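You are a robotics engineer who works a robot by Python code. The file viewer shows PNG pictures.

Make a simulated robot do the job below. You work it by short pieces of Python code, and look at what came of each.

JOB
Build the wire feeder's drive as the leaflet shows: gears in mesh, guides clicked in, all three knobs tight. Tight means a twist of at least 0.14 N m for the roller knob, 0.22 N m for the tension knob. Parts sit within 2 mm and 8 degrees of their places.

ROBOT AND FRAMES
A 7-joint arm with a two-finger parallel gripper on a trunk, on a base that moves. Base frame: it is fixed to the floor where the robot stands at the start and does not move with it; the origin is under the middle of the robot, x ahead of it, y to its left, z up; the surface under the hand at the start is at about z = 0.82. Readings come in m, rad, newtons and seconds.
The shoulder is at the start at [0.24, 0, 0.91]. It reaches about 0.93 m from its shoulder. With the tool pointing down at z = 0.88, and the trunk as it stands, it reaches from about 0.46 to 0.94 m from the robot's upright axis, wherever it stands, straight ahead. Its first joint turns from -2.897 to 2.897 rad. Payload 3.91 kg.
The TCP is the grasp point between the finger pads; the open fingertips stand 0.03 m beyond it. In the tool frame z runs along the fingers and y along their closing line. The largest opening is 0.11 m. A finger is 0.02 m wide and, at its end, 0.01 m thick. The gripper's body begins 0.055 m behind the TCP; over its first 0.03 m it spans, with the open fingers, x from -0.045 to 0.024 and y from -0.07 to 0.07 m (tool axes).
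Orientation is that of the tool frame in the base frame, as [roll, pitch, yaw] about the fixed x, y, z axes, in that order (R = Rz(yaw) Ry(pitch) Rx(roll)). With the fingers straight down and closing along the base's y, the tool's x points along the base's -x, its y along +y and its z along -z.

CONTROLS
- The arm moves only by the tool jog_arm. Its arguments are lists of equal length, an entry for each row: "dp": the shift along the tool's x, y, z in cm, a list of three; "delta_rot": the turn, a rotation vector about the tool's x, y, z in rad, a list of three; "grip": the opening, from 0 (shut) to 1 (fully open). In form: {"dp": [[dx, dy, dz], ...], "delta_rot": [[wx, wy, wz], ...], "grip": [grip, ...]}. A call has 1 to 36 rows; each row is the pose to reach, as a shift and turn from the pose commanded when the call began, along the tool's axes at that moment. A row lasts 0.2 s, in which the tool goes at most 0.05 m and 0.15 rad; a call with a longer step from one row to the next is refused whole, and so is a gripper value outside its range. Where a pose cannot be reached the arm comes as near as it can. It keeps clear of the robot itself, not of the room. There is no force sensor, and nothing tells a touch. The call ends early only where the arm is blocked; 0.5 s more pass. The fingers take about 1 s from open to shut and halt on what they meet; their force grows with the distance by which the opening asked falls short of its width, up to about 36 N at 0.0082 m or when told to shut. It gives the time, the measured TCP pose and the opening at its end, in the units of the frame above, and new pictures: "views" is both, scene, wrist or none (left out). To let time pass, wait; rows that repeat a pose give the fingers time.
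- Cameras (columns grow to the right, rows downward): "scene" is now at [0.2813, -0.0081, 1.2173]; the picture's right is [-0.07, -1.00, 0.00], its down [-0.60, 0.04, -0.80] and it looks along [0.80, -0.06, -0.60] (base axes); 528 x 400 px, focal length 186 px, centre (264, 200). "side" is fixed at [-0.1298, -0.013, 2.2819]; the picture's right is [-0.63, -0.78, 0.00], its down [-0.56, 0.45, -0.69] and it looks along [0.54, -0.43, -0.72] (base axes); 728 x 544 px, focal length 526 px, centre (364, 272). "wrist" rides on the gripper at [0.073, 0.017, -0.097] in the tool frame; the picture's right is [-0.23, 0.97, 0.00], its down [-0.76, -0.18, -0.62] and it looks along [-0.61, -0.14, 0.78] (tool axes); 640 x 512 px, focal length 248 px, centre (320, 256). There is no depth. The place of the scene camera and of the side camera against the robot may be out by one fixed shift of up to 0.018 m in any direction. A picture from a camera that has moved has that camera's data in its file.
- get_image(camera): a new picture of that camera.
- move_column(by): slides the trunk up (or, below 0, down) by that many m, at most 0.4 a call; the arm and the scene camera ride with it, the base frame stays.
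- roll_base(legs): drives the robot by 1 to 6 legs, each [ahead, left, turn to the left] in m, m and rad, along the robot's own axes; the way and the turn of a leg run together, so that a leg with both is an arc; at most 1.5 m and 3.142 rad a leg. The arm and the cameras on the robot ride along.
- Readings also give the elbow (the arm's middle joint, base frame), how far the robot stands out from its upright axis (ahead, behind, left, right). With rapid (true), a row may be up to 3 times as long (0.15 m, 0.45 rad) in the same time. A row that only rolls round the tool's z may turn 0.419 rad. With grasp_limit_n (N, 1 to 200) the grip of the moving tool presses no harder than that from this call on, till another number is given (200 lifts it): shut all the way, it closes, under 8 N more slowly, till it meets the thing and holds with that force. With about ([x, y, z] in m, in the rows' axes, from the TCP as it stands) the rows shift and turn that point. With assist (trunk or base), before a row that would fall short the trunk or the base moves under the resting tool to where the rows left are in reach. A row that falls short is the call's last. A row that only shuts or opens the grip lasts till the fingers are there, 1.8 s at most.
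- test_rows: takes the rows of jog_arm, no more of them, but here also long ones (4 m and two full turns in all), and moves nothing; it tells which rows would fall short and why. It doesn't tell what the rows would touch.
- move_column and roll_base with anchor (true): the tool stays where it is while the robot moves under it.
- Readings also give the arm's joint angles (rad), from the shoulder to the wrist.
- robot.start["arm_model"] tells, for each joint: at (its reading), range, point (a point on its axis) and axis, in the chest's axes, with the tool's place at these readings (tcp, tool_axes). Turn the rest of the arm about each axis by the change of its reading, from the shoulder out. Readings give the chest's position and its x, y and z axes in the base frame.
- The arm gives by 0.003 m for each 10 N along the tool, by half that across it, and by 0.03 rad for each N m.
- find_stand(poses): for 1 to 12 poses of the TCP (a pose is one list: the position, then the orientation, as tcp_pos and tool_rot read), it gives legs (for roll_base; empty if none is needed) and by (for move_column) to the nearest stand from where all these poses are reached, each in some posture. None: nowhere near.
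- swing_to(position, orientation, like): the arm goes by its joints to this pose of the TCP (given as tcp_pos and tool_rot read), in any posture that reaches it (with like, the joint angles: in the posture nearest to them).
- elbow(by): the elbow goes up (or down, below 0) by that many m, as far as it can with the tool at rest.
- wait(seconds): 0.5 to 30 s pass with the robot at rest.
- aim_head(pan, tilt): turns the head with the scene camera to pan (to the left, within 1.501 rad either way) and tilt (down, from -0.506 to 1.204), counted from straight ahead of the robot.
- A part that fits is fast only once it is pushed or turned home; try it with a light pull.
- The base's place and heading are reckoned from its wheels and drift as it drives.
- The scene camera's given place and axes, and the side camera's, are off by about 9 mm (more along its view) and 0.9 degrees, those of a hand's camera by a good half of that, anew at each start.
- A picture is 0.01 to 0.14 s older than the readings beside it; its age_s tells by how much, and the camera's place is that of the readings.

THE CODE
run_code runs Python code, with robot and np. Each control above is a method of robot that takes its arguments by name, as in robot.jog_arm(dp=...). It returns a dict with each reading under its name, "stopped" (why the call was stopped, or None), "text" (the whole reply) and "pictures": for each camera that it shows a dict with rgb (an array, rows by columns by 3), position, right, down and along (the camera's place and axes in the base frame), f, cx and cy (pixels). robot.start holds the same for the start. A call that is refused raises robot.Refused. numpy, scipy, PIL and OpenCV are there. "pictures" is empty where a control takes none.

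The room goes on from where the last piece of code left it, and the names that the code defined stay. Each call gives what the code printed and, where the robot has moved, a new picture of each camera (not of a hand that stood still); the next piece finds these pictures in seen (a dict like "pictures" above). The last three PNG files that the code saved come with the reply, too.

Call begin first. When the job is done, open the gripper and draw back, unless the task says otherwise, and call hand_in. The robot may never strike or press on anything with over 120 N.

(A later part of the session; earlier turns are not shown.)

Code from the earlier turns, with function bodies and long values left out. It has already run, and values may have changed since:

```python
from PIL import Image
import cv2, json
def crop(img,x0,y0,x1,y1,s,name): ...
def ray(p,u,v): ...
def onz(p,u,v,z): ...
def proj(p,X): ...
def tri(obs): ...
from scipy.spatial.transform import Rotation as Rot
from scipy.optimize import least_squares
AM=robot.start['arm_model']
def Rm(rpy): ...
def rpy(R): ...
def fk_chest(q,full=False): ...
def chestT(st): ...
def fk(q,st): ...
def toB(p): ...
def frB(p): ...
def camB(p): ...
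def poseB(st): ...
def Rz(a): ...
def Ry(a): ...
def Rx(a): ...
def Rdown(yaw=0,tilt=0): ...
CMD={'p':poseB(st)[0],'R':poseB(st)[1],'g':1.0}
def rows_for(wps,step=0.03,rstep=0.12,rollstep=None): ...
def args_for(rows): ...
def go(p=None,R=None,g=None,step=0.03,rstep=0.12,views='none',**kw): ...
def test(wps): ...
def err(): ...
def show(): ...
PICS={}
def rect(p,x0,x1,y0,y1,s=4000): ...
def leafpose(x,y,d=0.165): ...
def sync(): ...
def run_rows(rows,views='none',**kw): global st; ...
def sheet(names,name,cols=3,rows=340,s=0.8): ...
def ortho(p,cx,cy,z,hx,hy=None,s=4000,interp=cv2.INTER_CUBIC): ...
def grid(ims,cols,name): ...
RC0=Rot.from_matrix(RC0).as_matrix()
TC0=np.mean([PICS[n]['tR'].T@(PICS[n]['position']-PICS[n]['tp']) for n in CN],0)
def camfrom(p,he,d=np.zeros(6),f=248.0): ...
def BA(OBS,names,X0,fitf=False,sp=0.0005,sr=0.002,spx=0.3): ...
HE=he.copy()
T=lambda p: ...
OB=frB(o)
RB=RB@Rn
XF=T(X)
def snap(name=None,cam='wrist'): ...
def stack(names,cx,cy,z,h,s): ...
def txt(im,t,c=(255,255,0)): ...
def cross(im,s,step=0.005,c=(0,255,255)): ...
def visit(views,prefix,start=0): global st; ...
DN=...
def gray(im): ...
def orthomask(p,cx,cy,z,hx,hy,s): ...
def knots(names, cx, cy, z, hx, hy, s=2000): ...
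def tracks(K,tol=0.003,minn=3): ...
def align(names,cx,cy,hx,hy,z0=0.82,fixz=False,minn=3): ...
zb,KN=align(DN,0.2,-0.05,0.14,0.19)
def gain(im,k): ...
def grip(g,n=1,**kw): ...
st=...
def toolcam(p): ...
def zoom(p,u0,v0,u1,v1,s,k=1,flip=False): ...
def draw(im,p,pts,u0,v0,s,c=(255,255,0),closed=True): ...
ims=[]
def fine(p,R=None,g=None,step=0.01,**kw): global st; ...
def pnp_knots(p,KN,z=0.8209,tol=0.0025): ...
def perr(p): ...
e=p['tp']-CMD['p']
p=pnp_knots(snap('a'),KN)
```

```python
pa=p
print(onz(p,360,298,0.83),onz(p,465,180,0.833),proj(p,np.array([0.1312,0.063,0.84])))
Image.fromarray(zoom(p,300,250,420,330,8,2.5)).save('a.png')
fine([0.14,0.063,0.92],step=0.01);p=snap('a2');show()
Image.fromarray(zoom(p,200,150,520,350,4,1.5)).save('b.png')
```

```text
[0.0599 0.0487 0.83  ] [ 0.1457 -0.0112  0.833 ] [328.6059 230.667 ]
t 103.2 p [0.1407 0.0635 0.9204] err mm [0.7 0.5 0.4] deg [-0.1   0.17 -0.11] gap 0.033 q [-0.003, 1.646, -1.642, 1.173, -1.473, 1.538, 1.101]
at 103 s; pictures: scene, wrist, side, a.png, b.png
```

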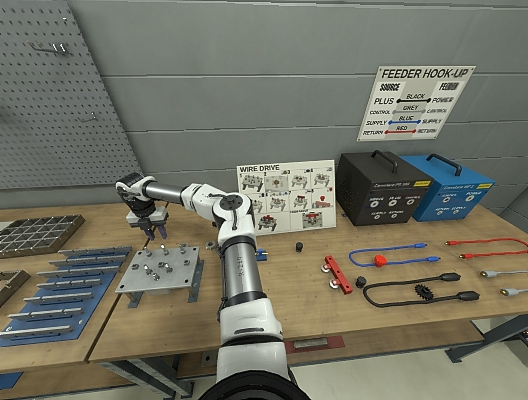

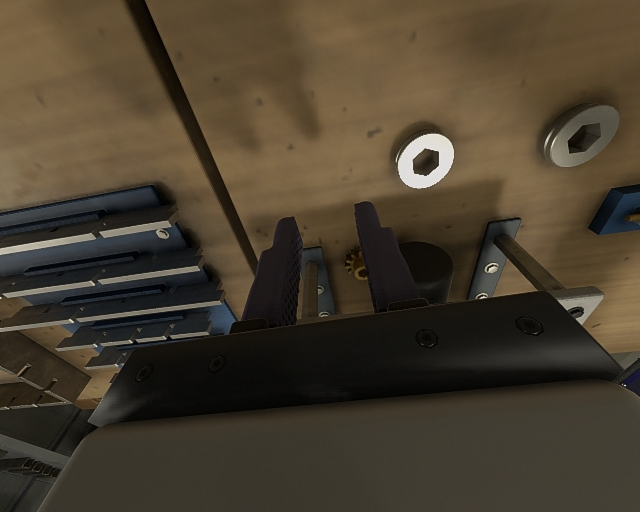

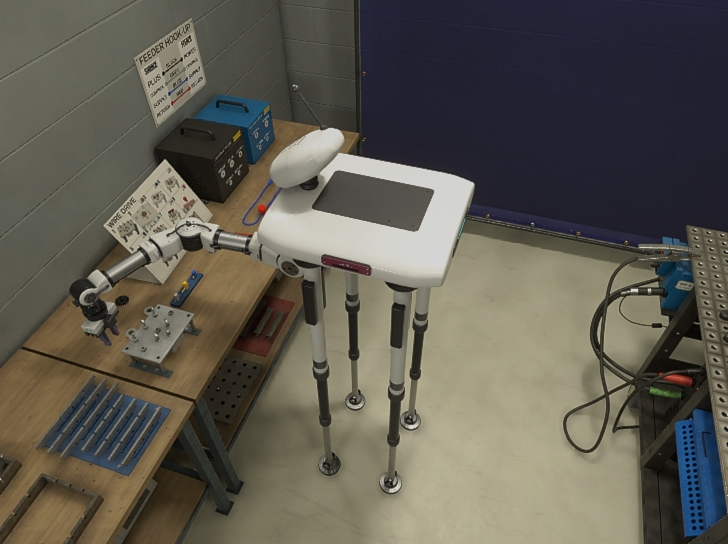

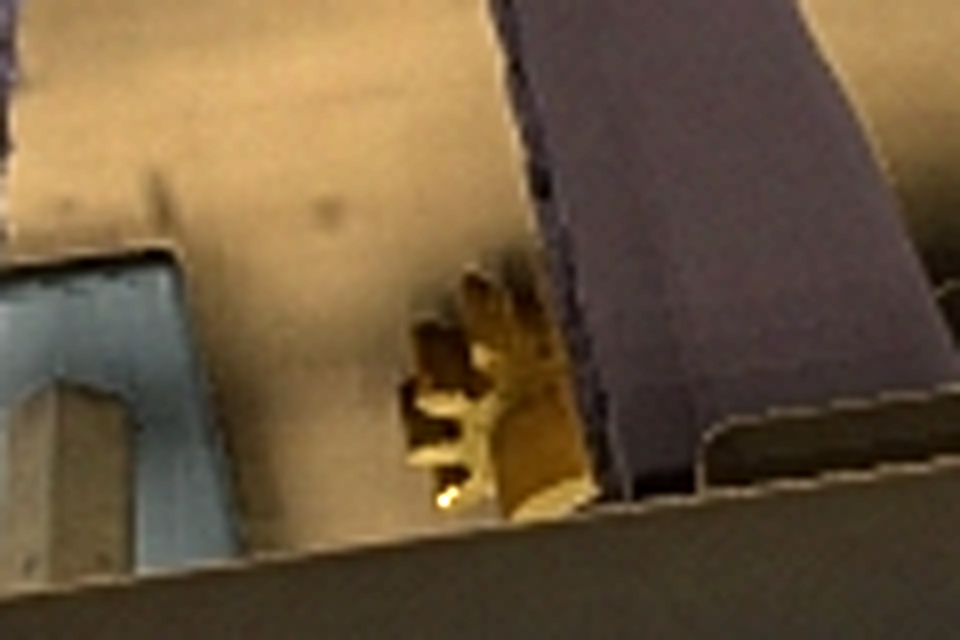

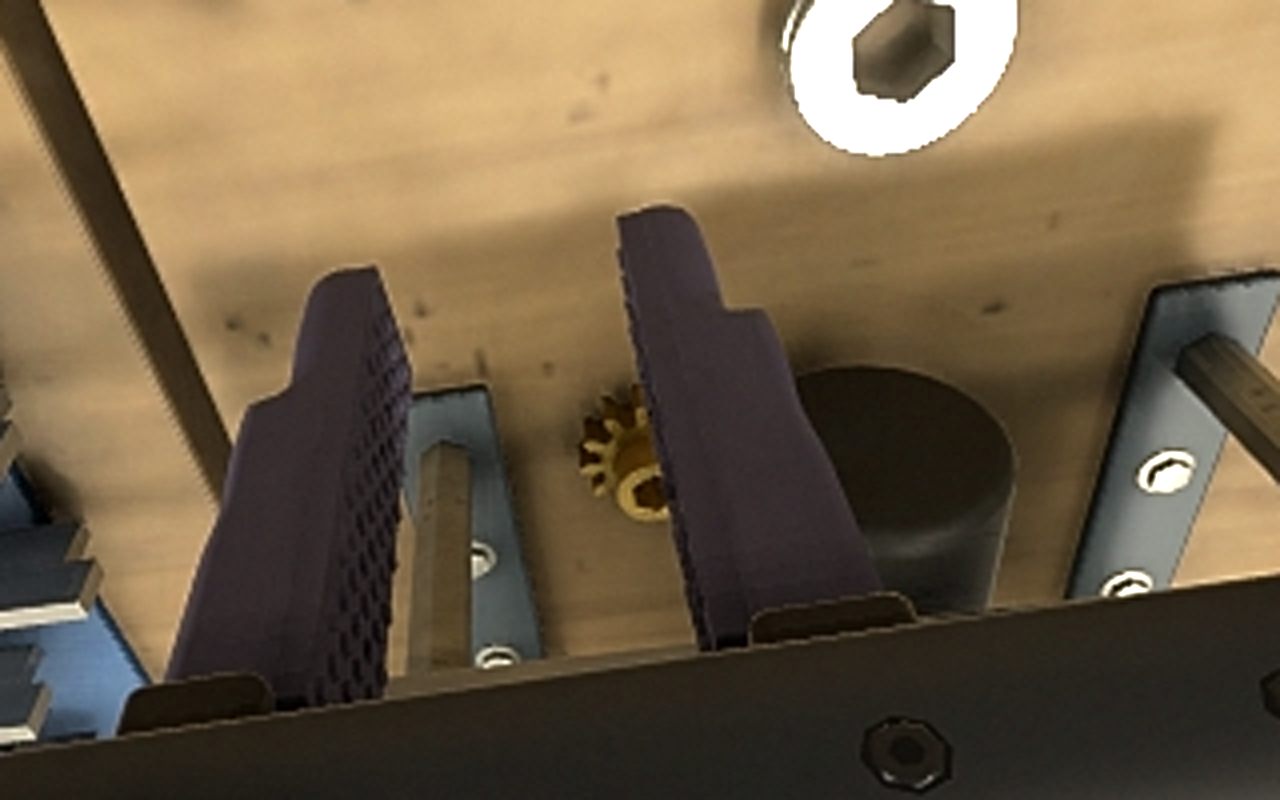

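```python
print(onz(PICS['F0'],521,10,0.843))
grip(1.0)
EN=visit([(-180,0,[0.14,0.05,0.90]),(-180,0,[0.17,0.08,0.90]),(-180,0,[0.17,0.01,0.90]),(-180,-15,[0.14,0.045,0.90]),(-150,0,[0.15,0.09,0.92]),(-180,0,[0.12,0.04,0.98])],'E')
sheet(EN,'a.png',cols=2,s=1.2)
```

```text
[0.1299 0.0595 0.843 ]
t 105.8 p [0.1411 0.0505 0.8987] err mm [ 1.1  0.5 -1.3] deg [-0.21  0.06  0.02] gap 0.11 q [0.031, 1.623, -1.662, 1.211, -1.491, 1.508, 1.152]
t 107.1 p [0.1711 0.0804 0.8997] err mm [ 1.1  0.4 -0.3] deg [-0.21  0.06 -0.09] gap 0.11 q [-0.117, 1.609, -1.663, 0.942, -1.485, 1.524, 1.033]
t 108.7 p [0.1698 0.0097 0.9002] err mm [-0.2 -0.3  0.2] deg [-0.03 -0.06  0.08] gap 0.11 q [0.094, 1.625, -1.663, 1.182, -1.487, 1.506, 1.059]
t 110.1 p [0.1407 0.0443 0.8989] err mm [ 0.7 -0.7 -1.1] deg [-0.03  0.01  0.09] gap 0.11 q [-0.058, 1.578, -1.62, 0.934, -1.321, 1.682, 0.977]
t 112.1 p [0.1506 0.0915 0.9195] err mm [ 0.6  1.5 -0.5] deg [-0.08 -0.05 -0.07] gap 0.11 q [-0.106, 1.637, -1.641, 1.025, -1.478, 1.546, 0.581]
t 114.0 p [0.1198 0.0397 0.9801] err mm [-0.2 -0.3  0.1] deg [0.15 0.11 0.31] gap 0.11 q [0.089, 1.742, -1.59, 1.314, -1.401, 1.593, 1.199]
at 114 s; pictures: scene, wrist, side, a.png
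```

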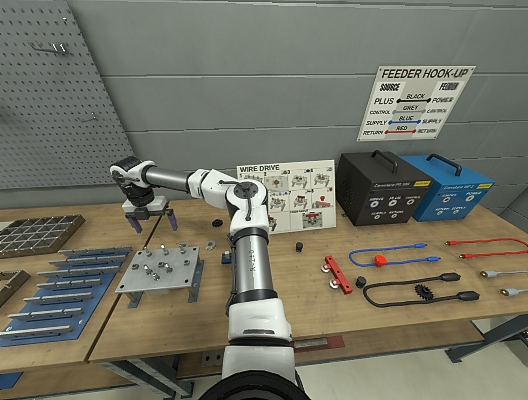

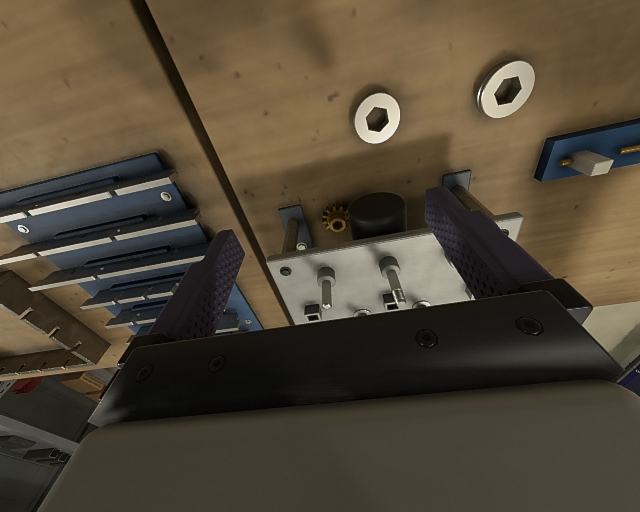

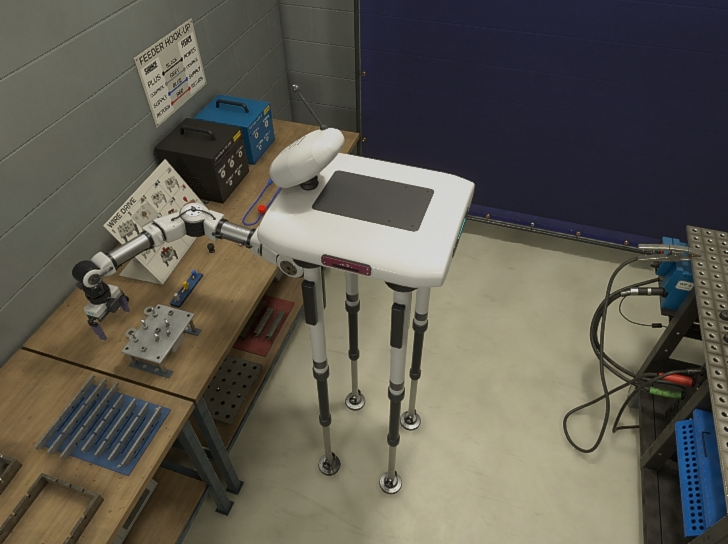

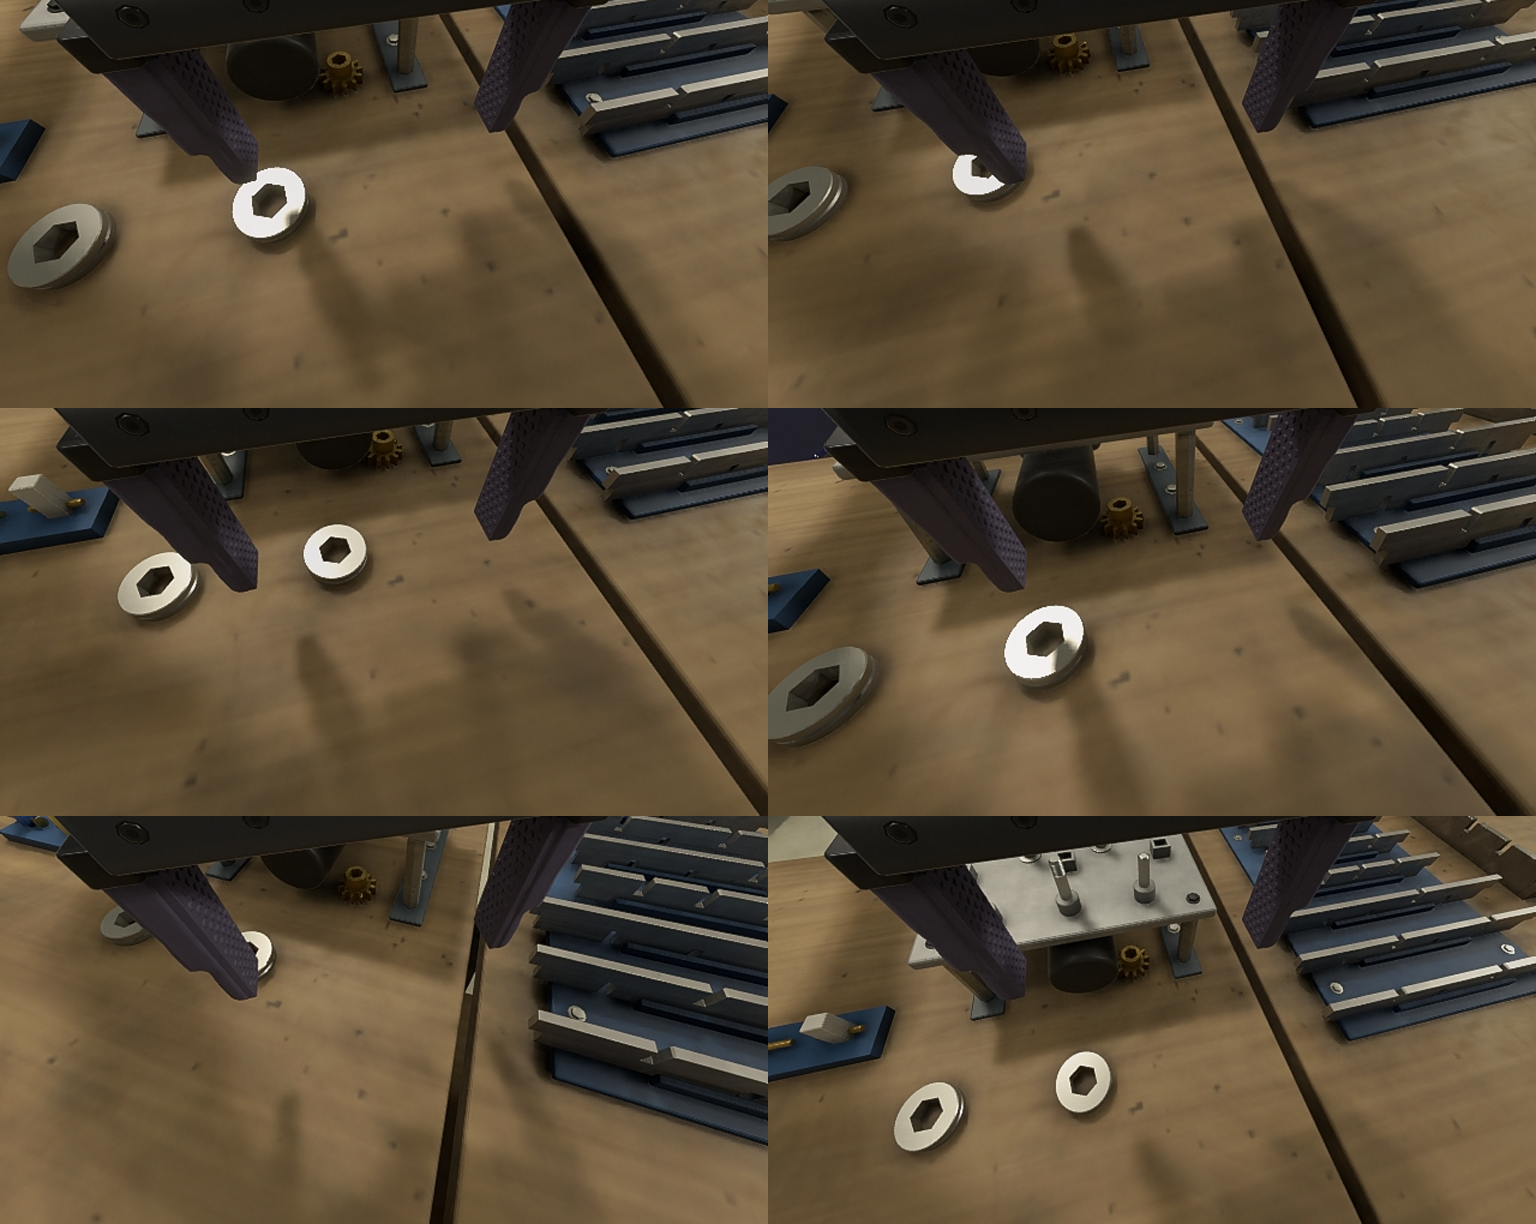

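```python
for n in EN: PICS[n]=pnp_knots(PICS[n],KN)
ims=[txt(cross(gain(stack(EN,0.058,0.043,z,0.04,5000),1.8),5000),str(z)) for z in (0.821,0.831,0.843)]
def orthoX(p,x,cy,cz,h,s=4000):
    n=int(2*h*s);a=(np.arange(n)-(n-1)/2)/s
    X=np.stack([np.full((n,n),x),np.repeat((cy+a)[None],n,0),np.repeat((cz-a)[:,None],n,1)],-1)
    uv=proj(p,X).astype(np.float32)-0.5
    return cv2.remap(p['rgb'],uv[...,0],uv[...,1],cv2.INTER_CUBIC)
grid(ims,3,'a.png')
ims=[]
for x in (0.078,0.086):
    for n in ['E0','E3','E4','E5']: ims.append(txt(cross(gain(orthoX(PICS[n],x,0.0,0.865,0.05,3800),2.5),3800,0.01),n+' '+str(x)))
grid(ims,4,'b.png')
```

```text
knots 22 d [ 1.77 -0.71  1.05]
knots 19 d [0.91 0.19 0.93]
knots 20 d [1.47 0.93 0.61]
knots 19 d [0.99 0.2  0.94]
knots 24 d [-0.07 -0.2  -0.39]
knots 24 d [ 0.51 -0.04  0.43]
at 114 s; pictures: a.png, b.png
```

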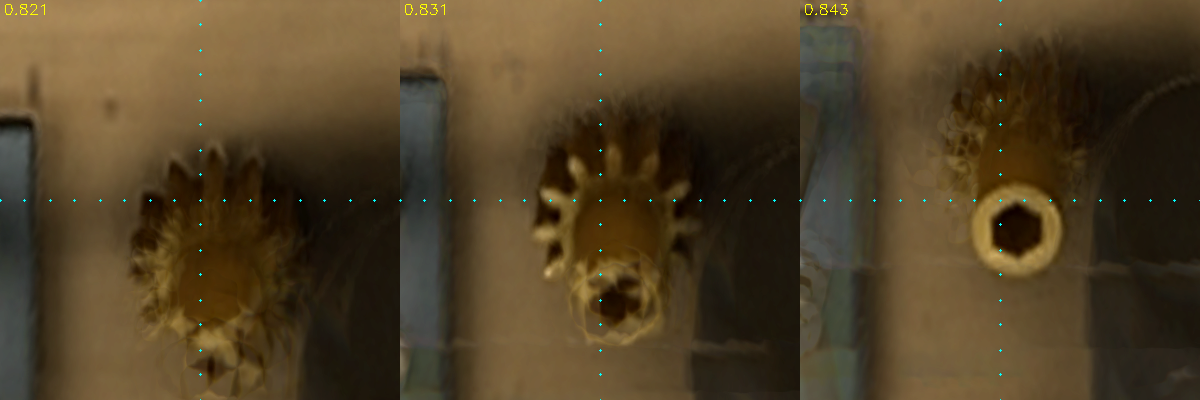

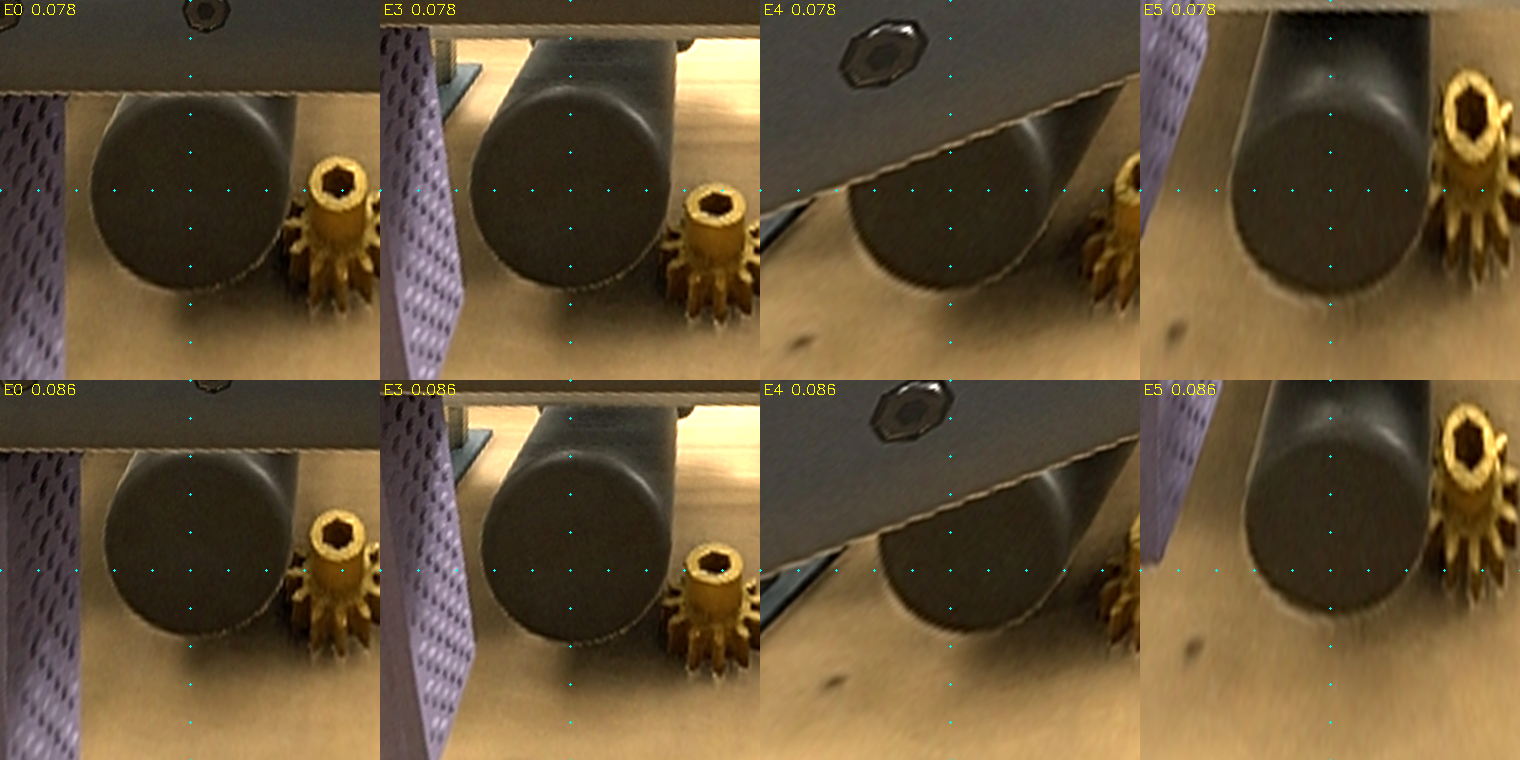

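```python
tt=47;Rt=Rdown(-180,-tt);print(Rt)
def tcp_for_edge(e,R): return np.array(e)-R@np.array([0.01,0,0.03])
pre=tcp_for_edge([0.10,0.0435,0.875],Rt);print(pre)
wp=[([0.15,0.044,0.97],Rdown(-180,-20),None),(pre+[0.01,0,0.03],Rt,None),(pre,Rt,None),(tcp_for_edge([0.049,0.0435,0.848],Rt),Rt,None),(tcp_for_edge([0.125,0.0435,0.842],Rt),Rt,None)]
print(test(wp))
```

```text
[[ 0.682   0.     -0.7314]
 [ 0.     -1.     -0.    ]
 [-0.7314  0.     -0.682 ]]
[0.1151 0.0435 0.9028]
would fall short: row 2, 3, 4, 6 (row 2: joint 6 at its end (1 is at the shoulder); short by 0.004 m and 0.035 rad; no clear posture reaches the last pose from here; it does with the base 0.071 m ahead and 0.071 to the left and the trunk moved by -0.15; it does with the tool turned by [0.419, -0.157, -0.262] rad about the base axes; with assist the robot looks for a place from which the rows are in reach)
at 114 s; pictures: scene, wrist, side
```

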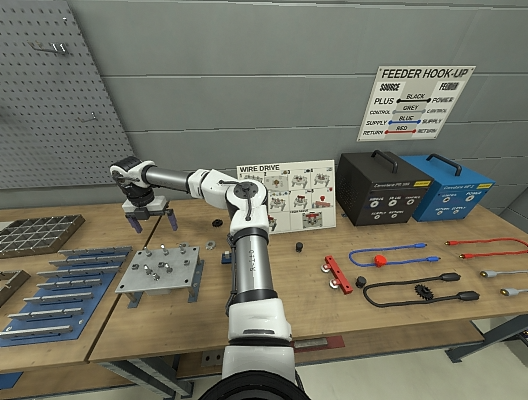

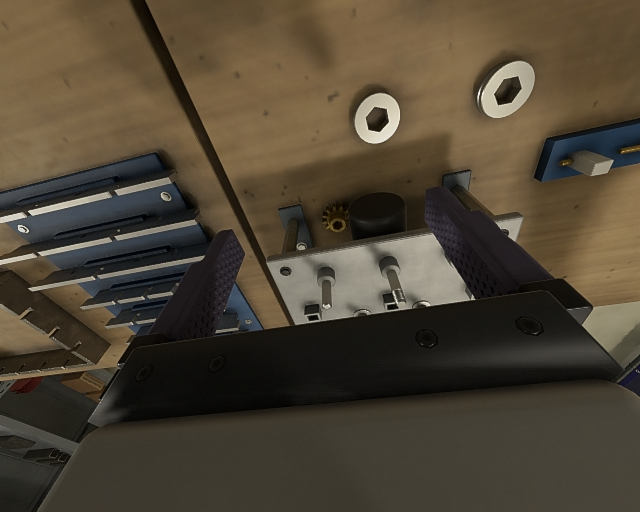

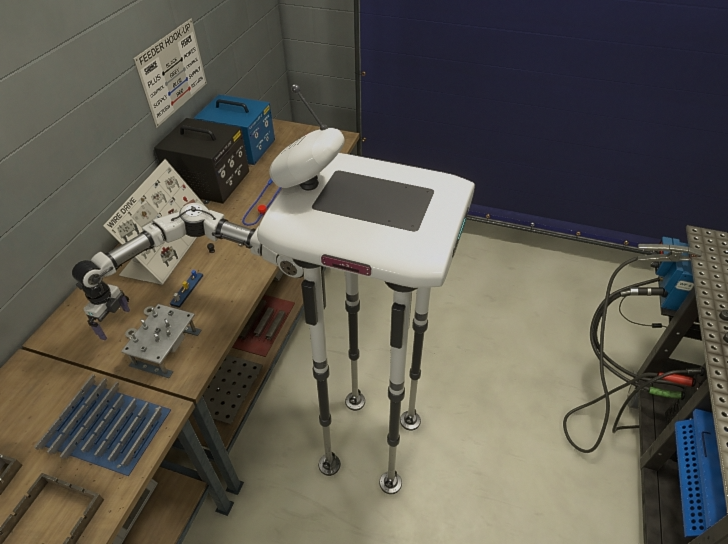

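```python
LIM=np.array(AM['range'])
def ik(p,R,q0,dbase=(0,0,0),stt=None,marg=0.03):
    stt=stt or st
    c,Rc=chestT(stt);cB=toB(c)+np.array(dbase);RcB=RB.T@Rc
    def f(q):
        P,RR=fk_chest(q);return np.r_[(cB+RcB@P-p)*100,Rot.from_matrix(RcB@RR@R.T).as_rotvec()*20,(q-q0)*0.02]
    q0=np.array(q0);s=least_squares(f,np.clip(q0,LIM[:,0]+marg+1e-4,LIM[:,1]-marg-1e-4),bounds=(LIM[:,0]+marg,LIM[:,1]-marg))
    P,RR,pts=fk_chest(s.x,True)
    return s.x,np.linalg.norm(f(s.x)[:6]),cB+pts@RcB.T
print(toB(st['chest position']),st['trunk travel left (down, up)'])
for db in [(0,0,0.05),(0.08,0,0.04),(0.12,0,0.04),(0.12,0.06,0.04),(0.12,-0.05,0.04)]:
    print(db)
    for e in ([0.049,0.0435,0.843],[0.10,0.0435,0.875],[0.125,0.0435,0.843]):
        q,r_,pts=ik(tcp_for_edge(e,Rt),Rt,st['joint angles'],db);print('  ',q.round(2),round(r_,3),pts[3].round(3))
Image.fromarray(zoom(seen['side'],230,220,480,520,4)).save('a.png')
S=camB(seen['side'])
for uv in [(329,466),(390,484),(355,401),(410,421)]: print(onz(S,*uv,0.01))
```

```text
[-0.4979 -0.2768  1.1093] [-0.62, 0.062]
(0, 0, 0.05)
   [-0.19  1.34 -1.53  0.62 -1.13  1.97  0.87] 0.0 [-0.058 -0.185  1.077]
   [-0.4   1.52 -2.54  0.24 -0.21  1.98  0.57] 1.737 [-0.073 -0.127  1.112]
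   [-0.36  1.42 -1.83  0.2  -0.92  1.95  0.59] 3.76 [-0.075 -0.13   1.095]
(0.08, 0, 0.04)
   [ 0.04  1.34 -1.62  1.18 -1.02  1.79  1.17] 0.0 [ 0.033 -0.265  1.064]
   [-0.05  1.38 -1.55  0.93 -1.04  1.92  1.07] 0.0 [ 0.035 -0.232  1.083]
   [-0.16  1.35 -1.54  0.68 -1.11  1.97  0.91] 0.0 [ 0.025 -0.195  1.071]
(0.12, 0, 0.04)
   [ 0.1   1.34 -1.65  1.36 -1.    1.71  1.27] 0.0 [ 0.073 -0.286  1.063]
   [ 0.03  1.38 -1.59  1.16 -0.99  1.83  1.19] 0.0 [ 0.077 -0.263  1.08 ]
   [-0.03  1.34 -1.58  0.99 -1.05  1.87  1.07] 0.0 [ 0.072 -0.24   1.066]
(0.12, 0.06, 0.04)
   [ 0.26  1.36 -1.7   1.5  -1.    1.7   1.24] 0.0 [ 0.069 -0.283  1.069]
   [ 0.2   1.4  -1.63  1.32 -0.98  1.83  1.17] 0.0 [ 0.075 -0.262  1.084]
   [ 0.14  1.35 -1.63  1.16 -1.04  1.86  1.07] 0.0 [ 0.074 -0.241  1.068]
(0.12, -0.05, 0.04)
   [-0.05  1.32 -1.6   1.21 -1.01  1.72  1.27] 0.0 [ 0.07  -0.285  1.06 ]
   [-0.12  1.37 -1.54  0.99 -1.01  1.85  1.17] 0.0 [ 0.07  -0.259  1.079]
   [-0.21  1.34 -1.53  0.78 -1.08  1.89  1.04] 0.0 [ 0.06  -0.23   1.067]
[-0.531  -0.1176  0.01  ]
[-0.8094 -0.1158  0.01  ]
[-0.5477 -0.4579  0.01  ]
[-0.8267 -0.4292  0.01  ]
at 114 s; pictures: a.png
```

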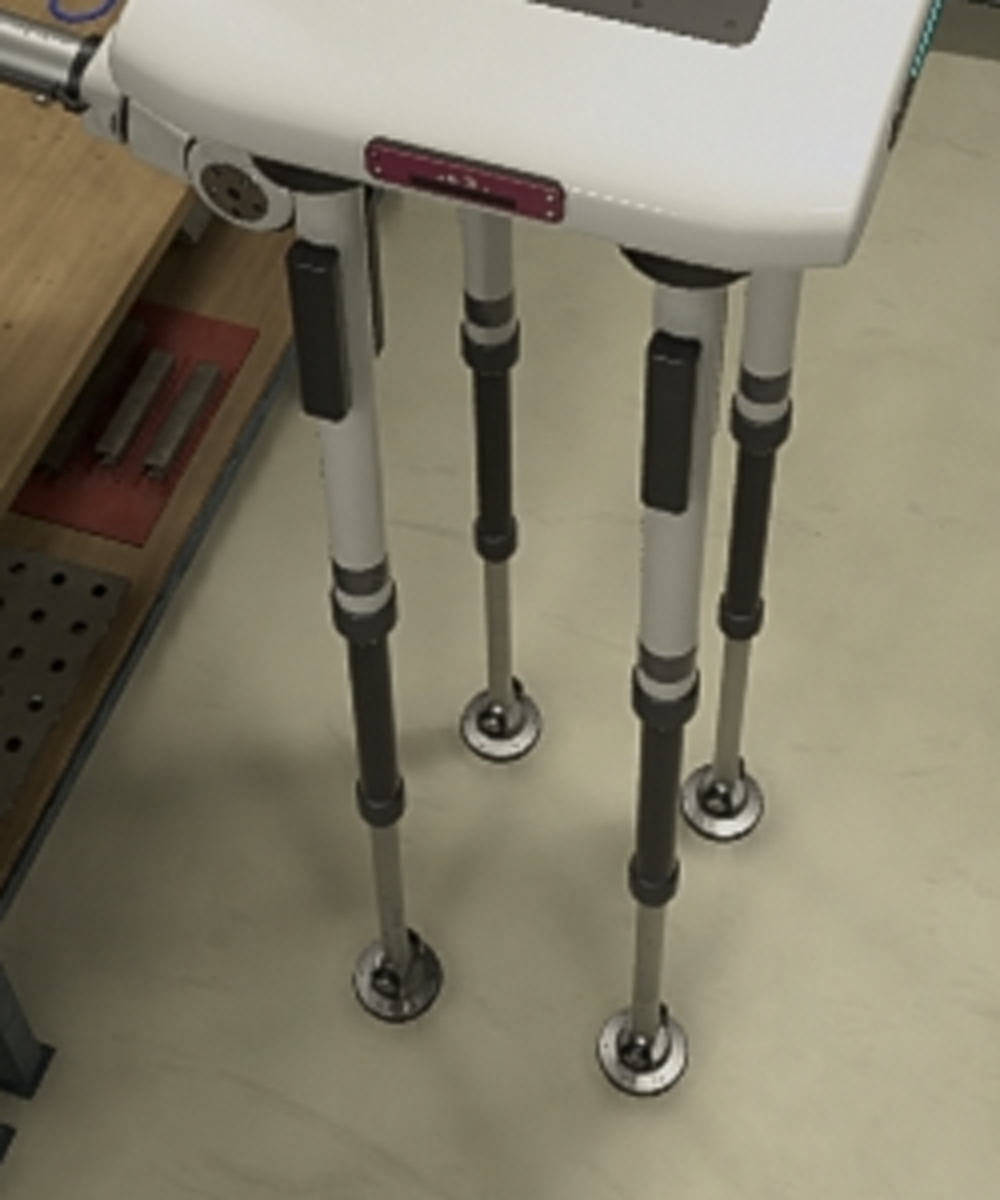

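```python
def feat(p,k,off=(0,0),dbg=None):
    X=XF[k]+[off[0],off[1],0];s=6500;h=0.009;n=int(round(2*h*s));c=(n-1)/2
    if orthomask(p,X[0],X[1],X[2],0.0065,0.0065,2000).min()==0: return None
    im=ortho(p,X[0],X[1],X[2],h,s=s);g=im.mean(2);yy,xx=np.mgrid[:n,:n];rr=np.hypot(yy-c,xx-c)/s
    if k<4: bg=np.median(g[(rr>0.0068)&(rr<0.0085)]);m=(g<bg*0.68).astype(np.uint8)
    else:
        cheb=np.maximum(abs(yy-c),abs(xx-c))/s;bg=np.percentile(g[(cheb>0.0046)&(cheb<0.0066)],70);m=((g<bg*0.72)&(abs(yy-c)/s<0.0055)&(abs(xx-c)/s<0.0065)).astype(np.uint8)
    m=cv2.morphologyEx(m,cv2.MORPH_OPEN,np.ones((5,5),np.uint8))
    cs,_=cv2.findContours(m,cv2.RETR_EXTERNAL,cv2.CHAIN_APPROX_NONE)
    if not cs: return None
    cc=cv2.convexHull(max(cs,key=cv2.contourArea));M=cv2.moments(cc)
    if M['m00']==0: return None
    A=M['m00']/s/s*1e6
    if dbg is not None: dbg.append((k,round(A,1)))
    if not ((68<A<92) if k<4 else (68<A<92)): return None
    u,v=M['m10']/M['m00'],M['m01']/M['m00']
    return proj(p,np.array([X[0]+(c-v)/s,X[1]+(c-u)/s,X[2]]))
USE=[0,1,2,3,4,5,6]
def pnp(p,sp=0.0008,sr=0.001,use=None,verbose=True):
    q=p
    for it in range(2):
        ob=[(k,feat(q,k)) for k in (use or USE)];ob=[(k,u) for k,u in ob if u is not None]
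        if not ob: print('no features');return p
        XX=XF[[k for k,u in ob]];U=np.array([u for k,u in ob])
        f=lambda d:np.r_[((proj(camfrom(p,HE,d),XX)-U)/0.15).ravel(),d[:3]/sp,d[3:]/sr]
        s=least_squares(f,np.zeros(6),x_scale='jac',loss='soft_l1');q=camfrom(p,HE,s.x)
    if verbose: print('feat',[k for k,u in ob],'rms',round((proj(q,XX)-U).std(),2),'d',(s.x[:3]*1000).round(2),np.degrees(s.x[3:]).round(2))
    q['d']=s.x
    return q
dbg=[]
for n in ['C1','C7','C9']:
    for k in range(7): feat(PICS[n],k,dbg=dbg)
print(dbg)
go([0.03,0,1.03],Rdown(-180))
def base_move(legs):
    global st
    b0=np.array(st['robot x, y, heading']);r=robot.roll_base(legs=legs);print(r['stopped'],r['robot x, y, heading']);st=robot.wait(seconds=1.0);sync()
go([-0.08,0,1.03]);base_move([[0.09,0,0]]);show()
GN=visit([(-180,0,[0.0,0.0,1.03])],'G')
grid([cross(ortho(PICS['G0'],0,0,0.9236,0.07,0.11,5000),5000)],1,'a.png')
```

```text
[(0, 88.6), (1, 87.1), (2, 88.7), (3, 87.6), (5, 89.3), (6, 87.4), (0, 84.5), (1, 85.4), (2, 84.4), (3, 83.9), (4, 89.4), (5, 91.2), (6, 89.1), (0, 89.8), (1, 86.4), (2, 88.2), (4, 88.9), (5, 89.7), (6, 91.8)]
None [0.8135, -0.6483, 0.591]
t 118.9 p [ 0.0094 -0.0006  1.0306] err mm [0. 0. 0.] deg [0. 0. 0.] gap 0.11 q [0.318, 1.866, -1.401, 2.018, -1.234, 1.59, 1.702]
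t 119.9 p [ 0.     -0.0013  1.0308] err mm [ 0.  -1.3  0.8] deg [ 0.09 -0.06 -0.03] gap 0.11 q [0.316, 1.869, -1.398, 2.042, -1.229, 1.581, 1.737]
at 120 s; pictures: scene, wrist, side, a.png
```

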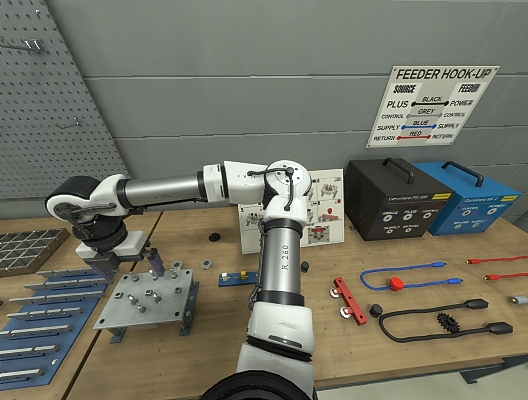

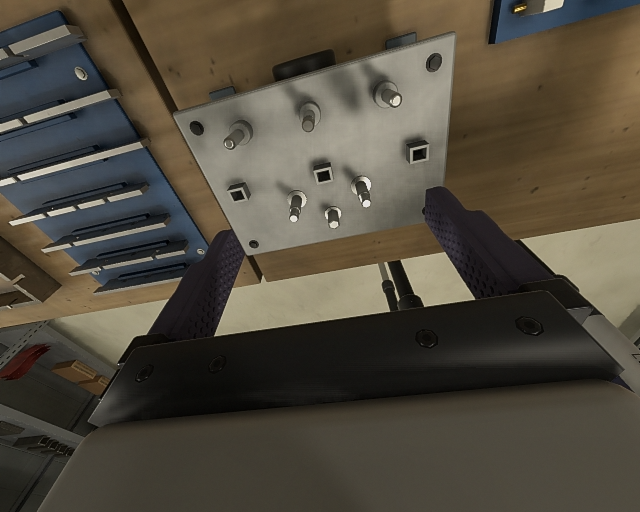

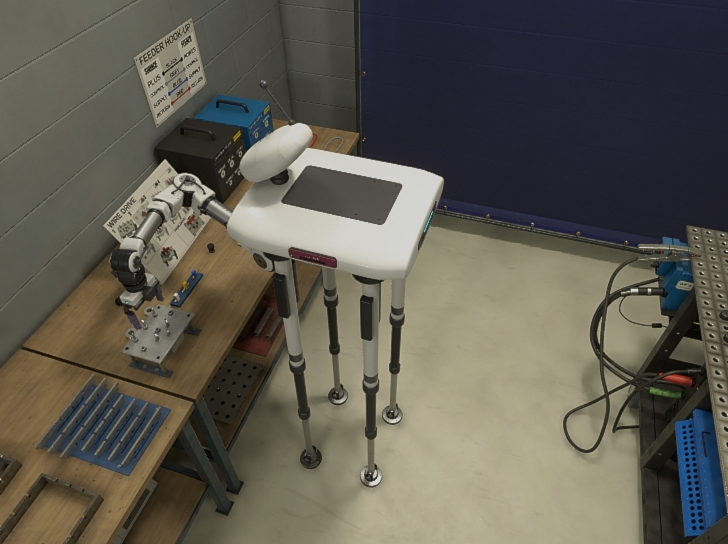

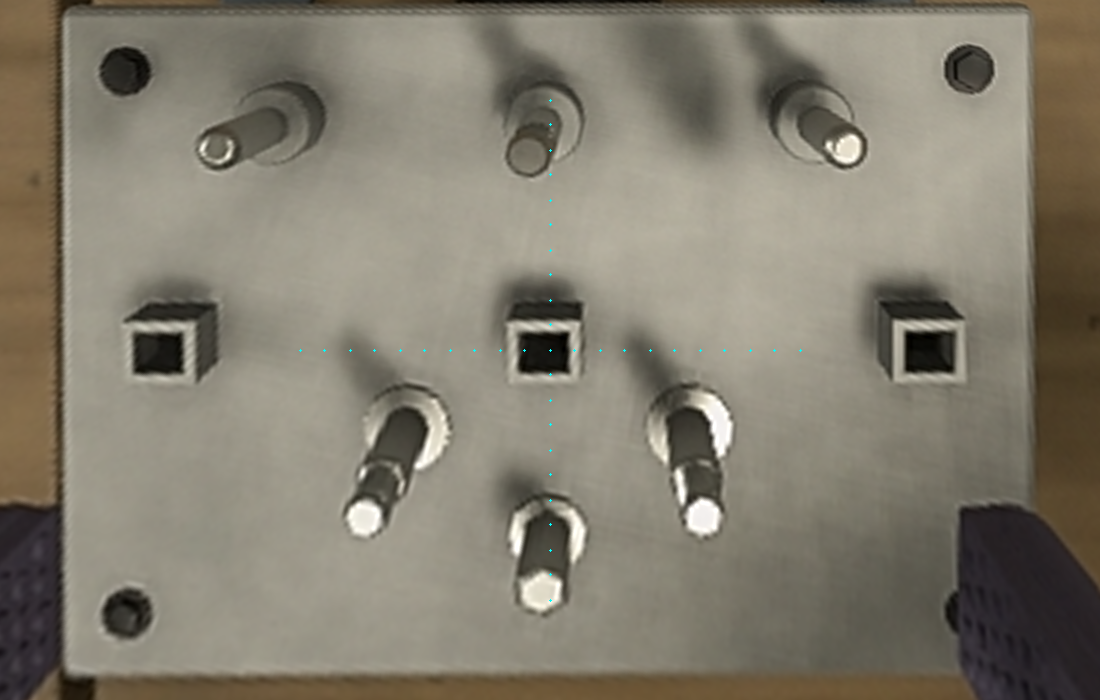

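```python
def feat_ok(): pass
import inspect
def feat(p,k,off=(0,0),dbg=None):
    X=XF[k]+[off[0],off[1],0];s=6500;h=0.009;n=int(round(2*h*s));c=(n-1)/2
    if orthomask(p,X[0],X[1],X[2],0.0065,0.0065,2000).min()==0: return None
    im=ortho(p,X[0],X[1],X[2],h,s=s);g=im.mean(2);yy,xx=np.mgrid[:n,:n];rr=np.hypot(yy-c,xx-c)/s
    if k<4: bg=np.median(g[(rr>0.0068)&(rr<0.0085)]);m=(g<bg*0.68).astype(np.uint8)
    else:
        cheb=np.maximum(abs(yy-c),abs(xx-c))/s;bg=np.percentile(g[(cheb>0.0046)&(cheb<0.0066)],70);m=((g<bg*0.72)&(abs(yy-c)/s<0.0058)&(abs(xx-c)/s<0.0068)).astype(np.uint8)
    m=cv2.morphologyEx(m,cv2.MORPH_OPEN,np.ones((5,5),np.uint8))
    cs,_=cv2.findContours(m,cv2.RETR_EXTERNAL,cv2.CHAIN_APPROX_NONE)
    if not cs: return None
    cc=cv2.convexHull(max(cs,key=cv2.contourArea));M=cv2.moments(cc)
    if M['m00']==0: return None
    A=M['m00']/s/s*1e6
    if dbg is not None: dbg.append((k,round(A,1)))
    if not (78<A<99): return None
    u,v=M['m10']/M['m00'],M['m01']/M['m00']
    return proj(p,np.array([X[0]+(c-v)/s,X[1]+(c-u)/s,X[2]]))
def register(names):
    global OB,RB
    Q=[pnp(PICS[n],sp=0.003,sr=0.004) for n in names]
    d=np.mean([q['d'] for q in Q],0);c=np.mean([q['tp']-q['d'][:3] for q in Q],0)
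    e=np.mean([q['tp']-q['cmd'][0] for q in Q],0);er=np.mean([Rot.from_matrix(q['tR']@q['cmd'][1].T).as_rotvec() for q in Q],0)
    print('frame corr',d[:3]*1000,np.degrees(d[3:]),'cmd corr',e*1000,np.degrees(er))
    Rn=Rz(d[5])   # true = Rn (old-c) + c + d
    OB=OB+RB@(c-Rn.T@(c+d[:3]));RB=RB@Rn.T
    CMD['p']=CMD['p']+e;CMD['R']=Rot.from_rotvec(er).as_matrix()@CMD['R']
    for n,q in zip(names,Q): PICS[n]=q
GN+=visit([(-135,0,[0.0,0.0,1.02]),(-90,0,[0.0,0.0,1.02]),(-135,0,[0.0,0.01,1.04]),(-180,0,[-0.015,0.0,1.02])],'G',1)
register(GN)
p=pnp(snap('a'));perr(p)
wp=[([0.15,0.044,1.02],Rdown(-180,0),0),(pre+[0.01,0,0.04],Rt,None),(pre,Rt,None),(tcp_for_edge([0.049,0.0435,0.848],Rt),Rt,None),(tcp_for_edge([0.125,0.0435,0.842],Rt),Rt,None)]
print(test(wp))
```

```text
t 122.2 p [ 0.0007 -0.0005  1.0206] err mm [ 0.7 -0.5  0.6] deg [ 0.11  0.02 -0.11] gap 0.11 q [0.3, 1.78, -1.374, 2.049, -1.293, 1.644, 0.979]
t 124.4 p [-0.      0.0002  1.0196] err mm [-0.   0.2 -0.4] deg [ 0.11  0.21 -0.19] gap 0.11 q [0.279, 1.709, -1.328, 2.046, -1.333, 1.719, 0.211]
t 126.7 p [0.001  0.0101 1.0407] err mm [1.  0.1 0.7] deg [-0.1   0.15 -0.23] gap 0.11 q [0.267, 1.808, -1.346, 2.004, -1.258, 1.669, 0.977]
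t 128.9 p [-0.0129 -0.0002  1.0206] err mm [ 2.1 -0.2  0.6] deg [ 0.09 -0.   -0.03] gap 0.11 q [0.314, 1.876, -1.417, 2.086, -1.232, 1.548, 1.773]
feat [0, 1, 4, 5, 6] rms 0.04 d [ 0.43 -1.38 -0.38] [ 0.1   0.   -0.14]
feat [2, 3, 4, 5, 6] rms 0.03 d [ 0.88 -0.65  0.15] [ 0.05 -0.03  0.  ]
feat [2, 3, 4, 5, 6] rms 0.06 d [ 1.42 -0.15  0.21] [ 0.02 -0.01 -0.11]
feat [0, 2, 3, 4, 5, 6] rms 0.09 d [ 1.07 -1.53 -0.2 ] [ 0.14  0.04 -0.2 ]
feat [0, 1, 4, 5, 6] rms 0.05 d [ 0.02 -0.14  0.24] [ 0.19 -0.04 -0.08]
frame corr [ 0.7655 -0.7694  0.0031] [ 0.0988 -0.0072 -0.1053] cmd corr [ 0.8373 -1.5956  0.3045] [ 0.1042  0.0364 -0.2715]
feat [0, 1, 4, 5, 6] rms 0.08 d [-0.65  0.88  0.3 ] [0.06 0.   0.04]
tool [-0.0135 -0.002   1.0205] minus cmd mm [ 0.67 -0.39  0.23] deg [-0.03 -0.04  0.03]
every row is in reach
at 129 s; pictures: scene, wrist, side
```

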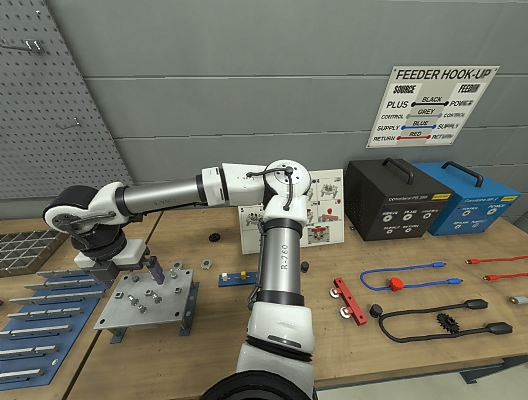

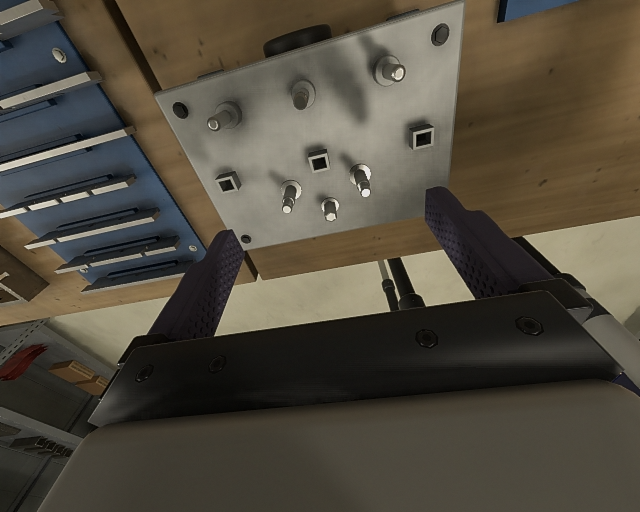

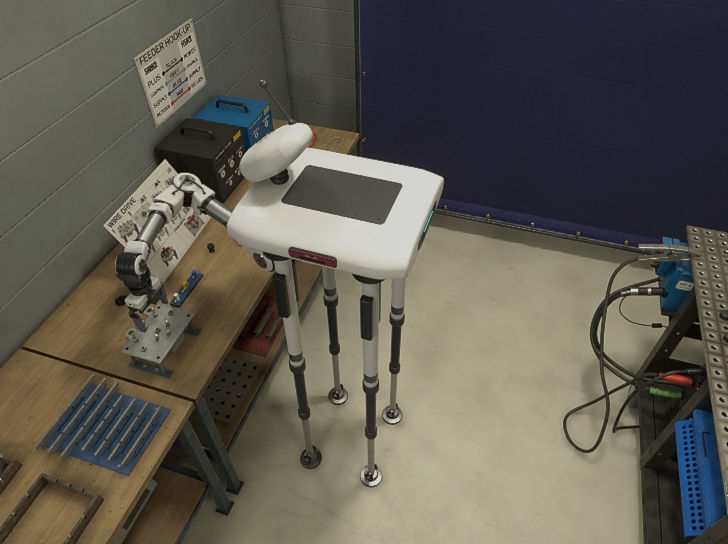

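```python
run_rows(rows_for(wp[:2]));fine(pre,step=0.01);show();print(toB(st['elbow']))
p=pnp_knots(snap('a'),KN);perr(p)
def circ(c,r,n=48,ph=0): a=np.linspace(0,2*np.pi,n,endpoint=False)+np.radians(ph);return np.array(c)+np.c_[r*np.cos(a),r*np.sin(a),0*a]
im=zoom(p,220,130,440,330,5,1.8);draw(im,p,circ([0.052,0.0397,0.843],0.009),220,130,5);Image.fromarray(im).save('a.png')
```

```text
t 134.0 p [0.1149 0.0444 0.9025] err mm [-0.2  0.9 -0.3] deg [-0.02 -0.02  0.11] gap 0.0002 q [-0.031, 1.482, -1.656, 1.009, -0.888, 1.873, 1.091]
[ 0.0529 -0.2442  1.0827]
knots 13 d [ 0.61 -0.44 -0.33]
tool [0.1157 0.0426 0.9028] minus cmd mm [ 0.62 -0.91 -0.02] deg [ 0.08 -0.08  0.16]
at 134 s; pictures: scene, wrist, side, a.png
```

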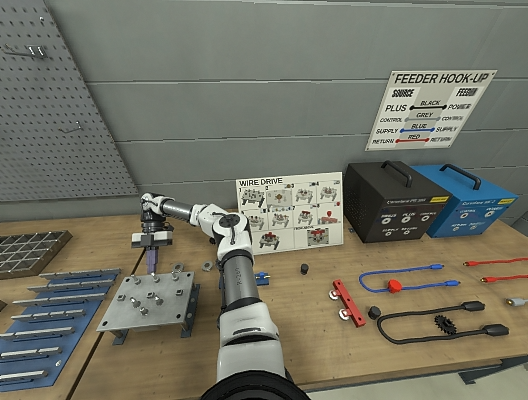

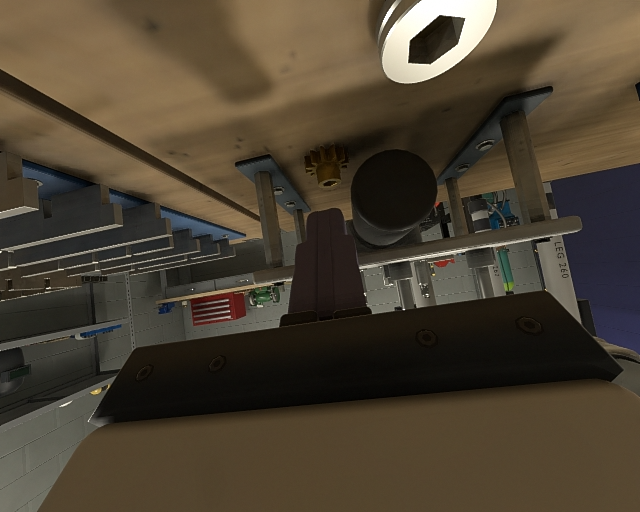

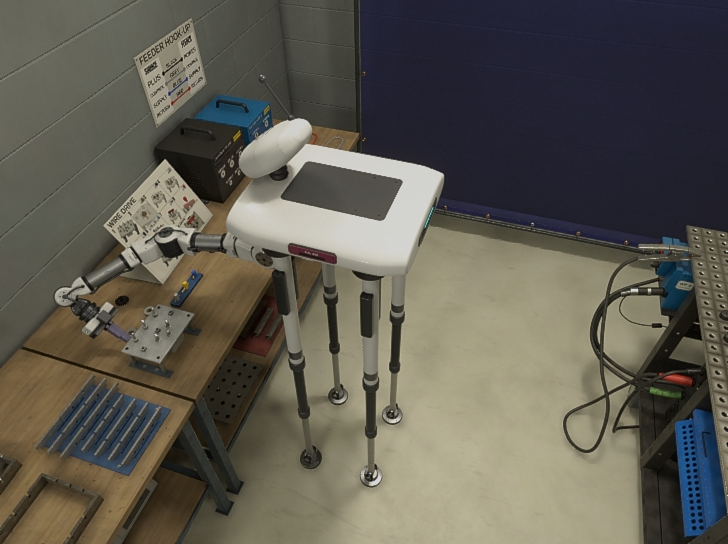

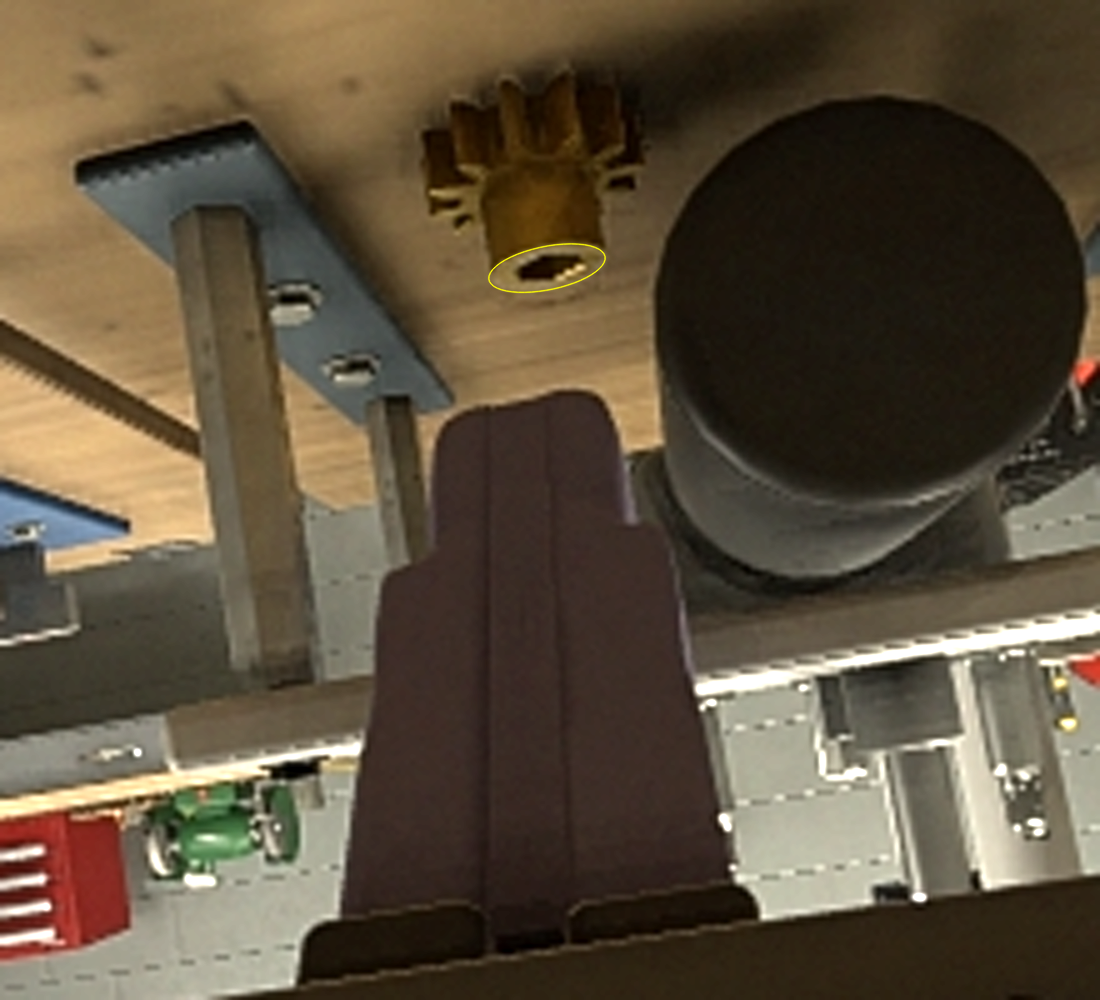

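```python
CMD['p']=CMD['p']+np.array([0.0005,-0.0007,0])
go(tcp_for_edge([0.088,0.0437,0.848],Rt),step=0.006);fine(tcp_for_edge([0.0495,0.0437,0.8463],Rt),step=0.004);show()
p=pnp_knots(snap('a'),KN);perr(p);print('edge',p['tp']+p['tR']@[0.01,0,0.03])
im=zoom(p,220,130,440,330,5,1.8);draw(im,p,circ([0.052,0.0397,0.843],0.009),220,130,5);Image.fromarray(im).save('a.png')
```

```text
t 138.1 p [0.0646 0.0453 0.874 ] err mm [-0.1  1.6 -0.1] deg [-0.02 -0.02  0.11] gap 0.0002 q [0.049, 1.438, -1.681, 1.248, -0.904, 1.744, 1.199]
knots 8 d [-0.46 -0.13 -0.65]
tool [0.0645 0.0442 0.8746] minus cmd mm [-0.11  0.46  0.48] deg [-0.02 -0.04  0.1 ]
edge [0.0494 0.0441 0.8468]
at 138 s; pictures: scene, wrist, side, a.png
```

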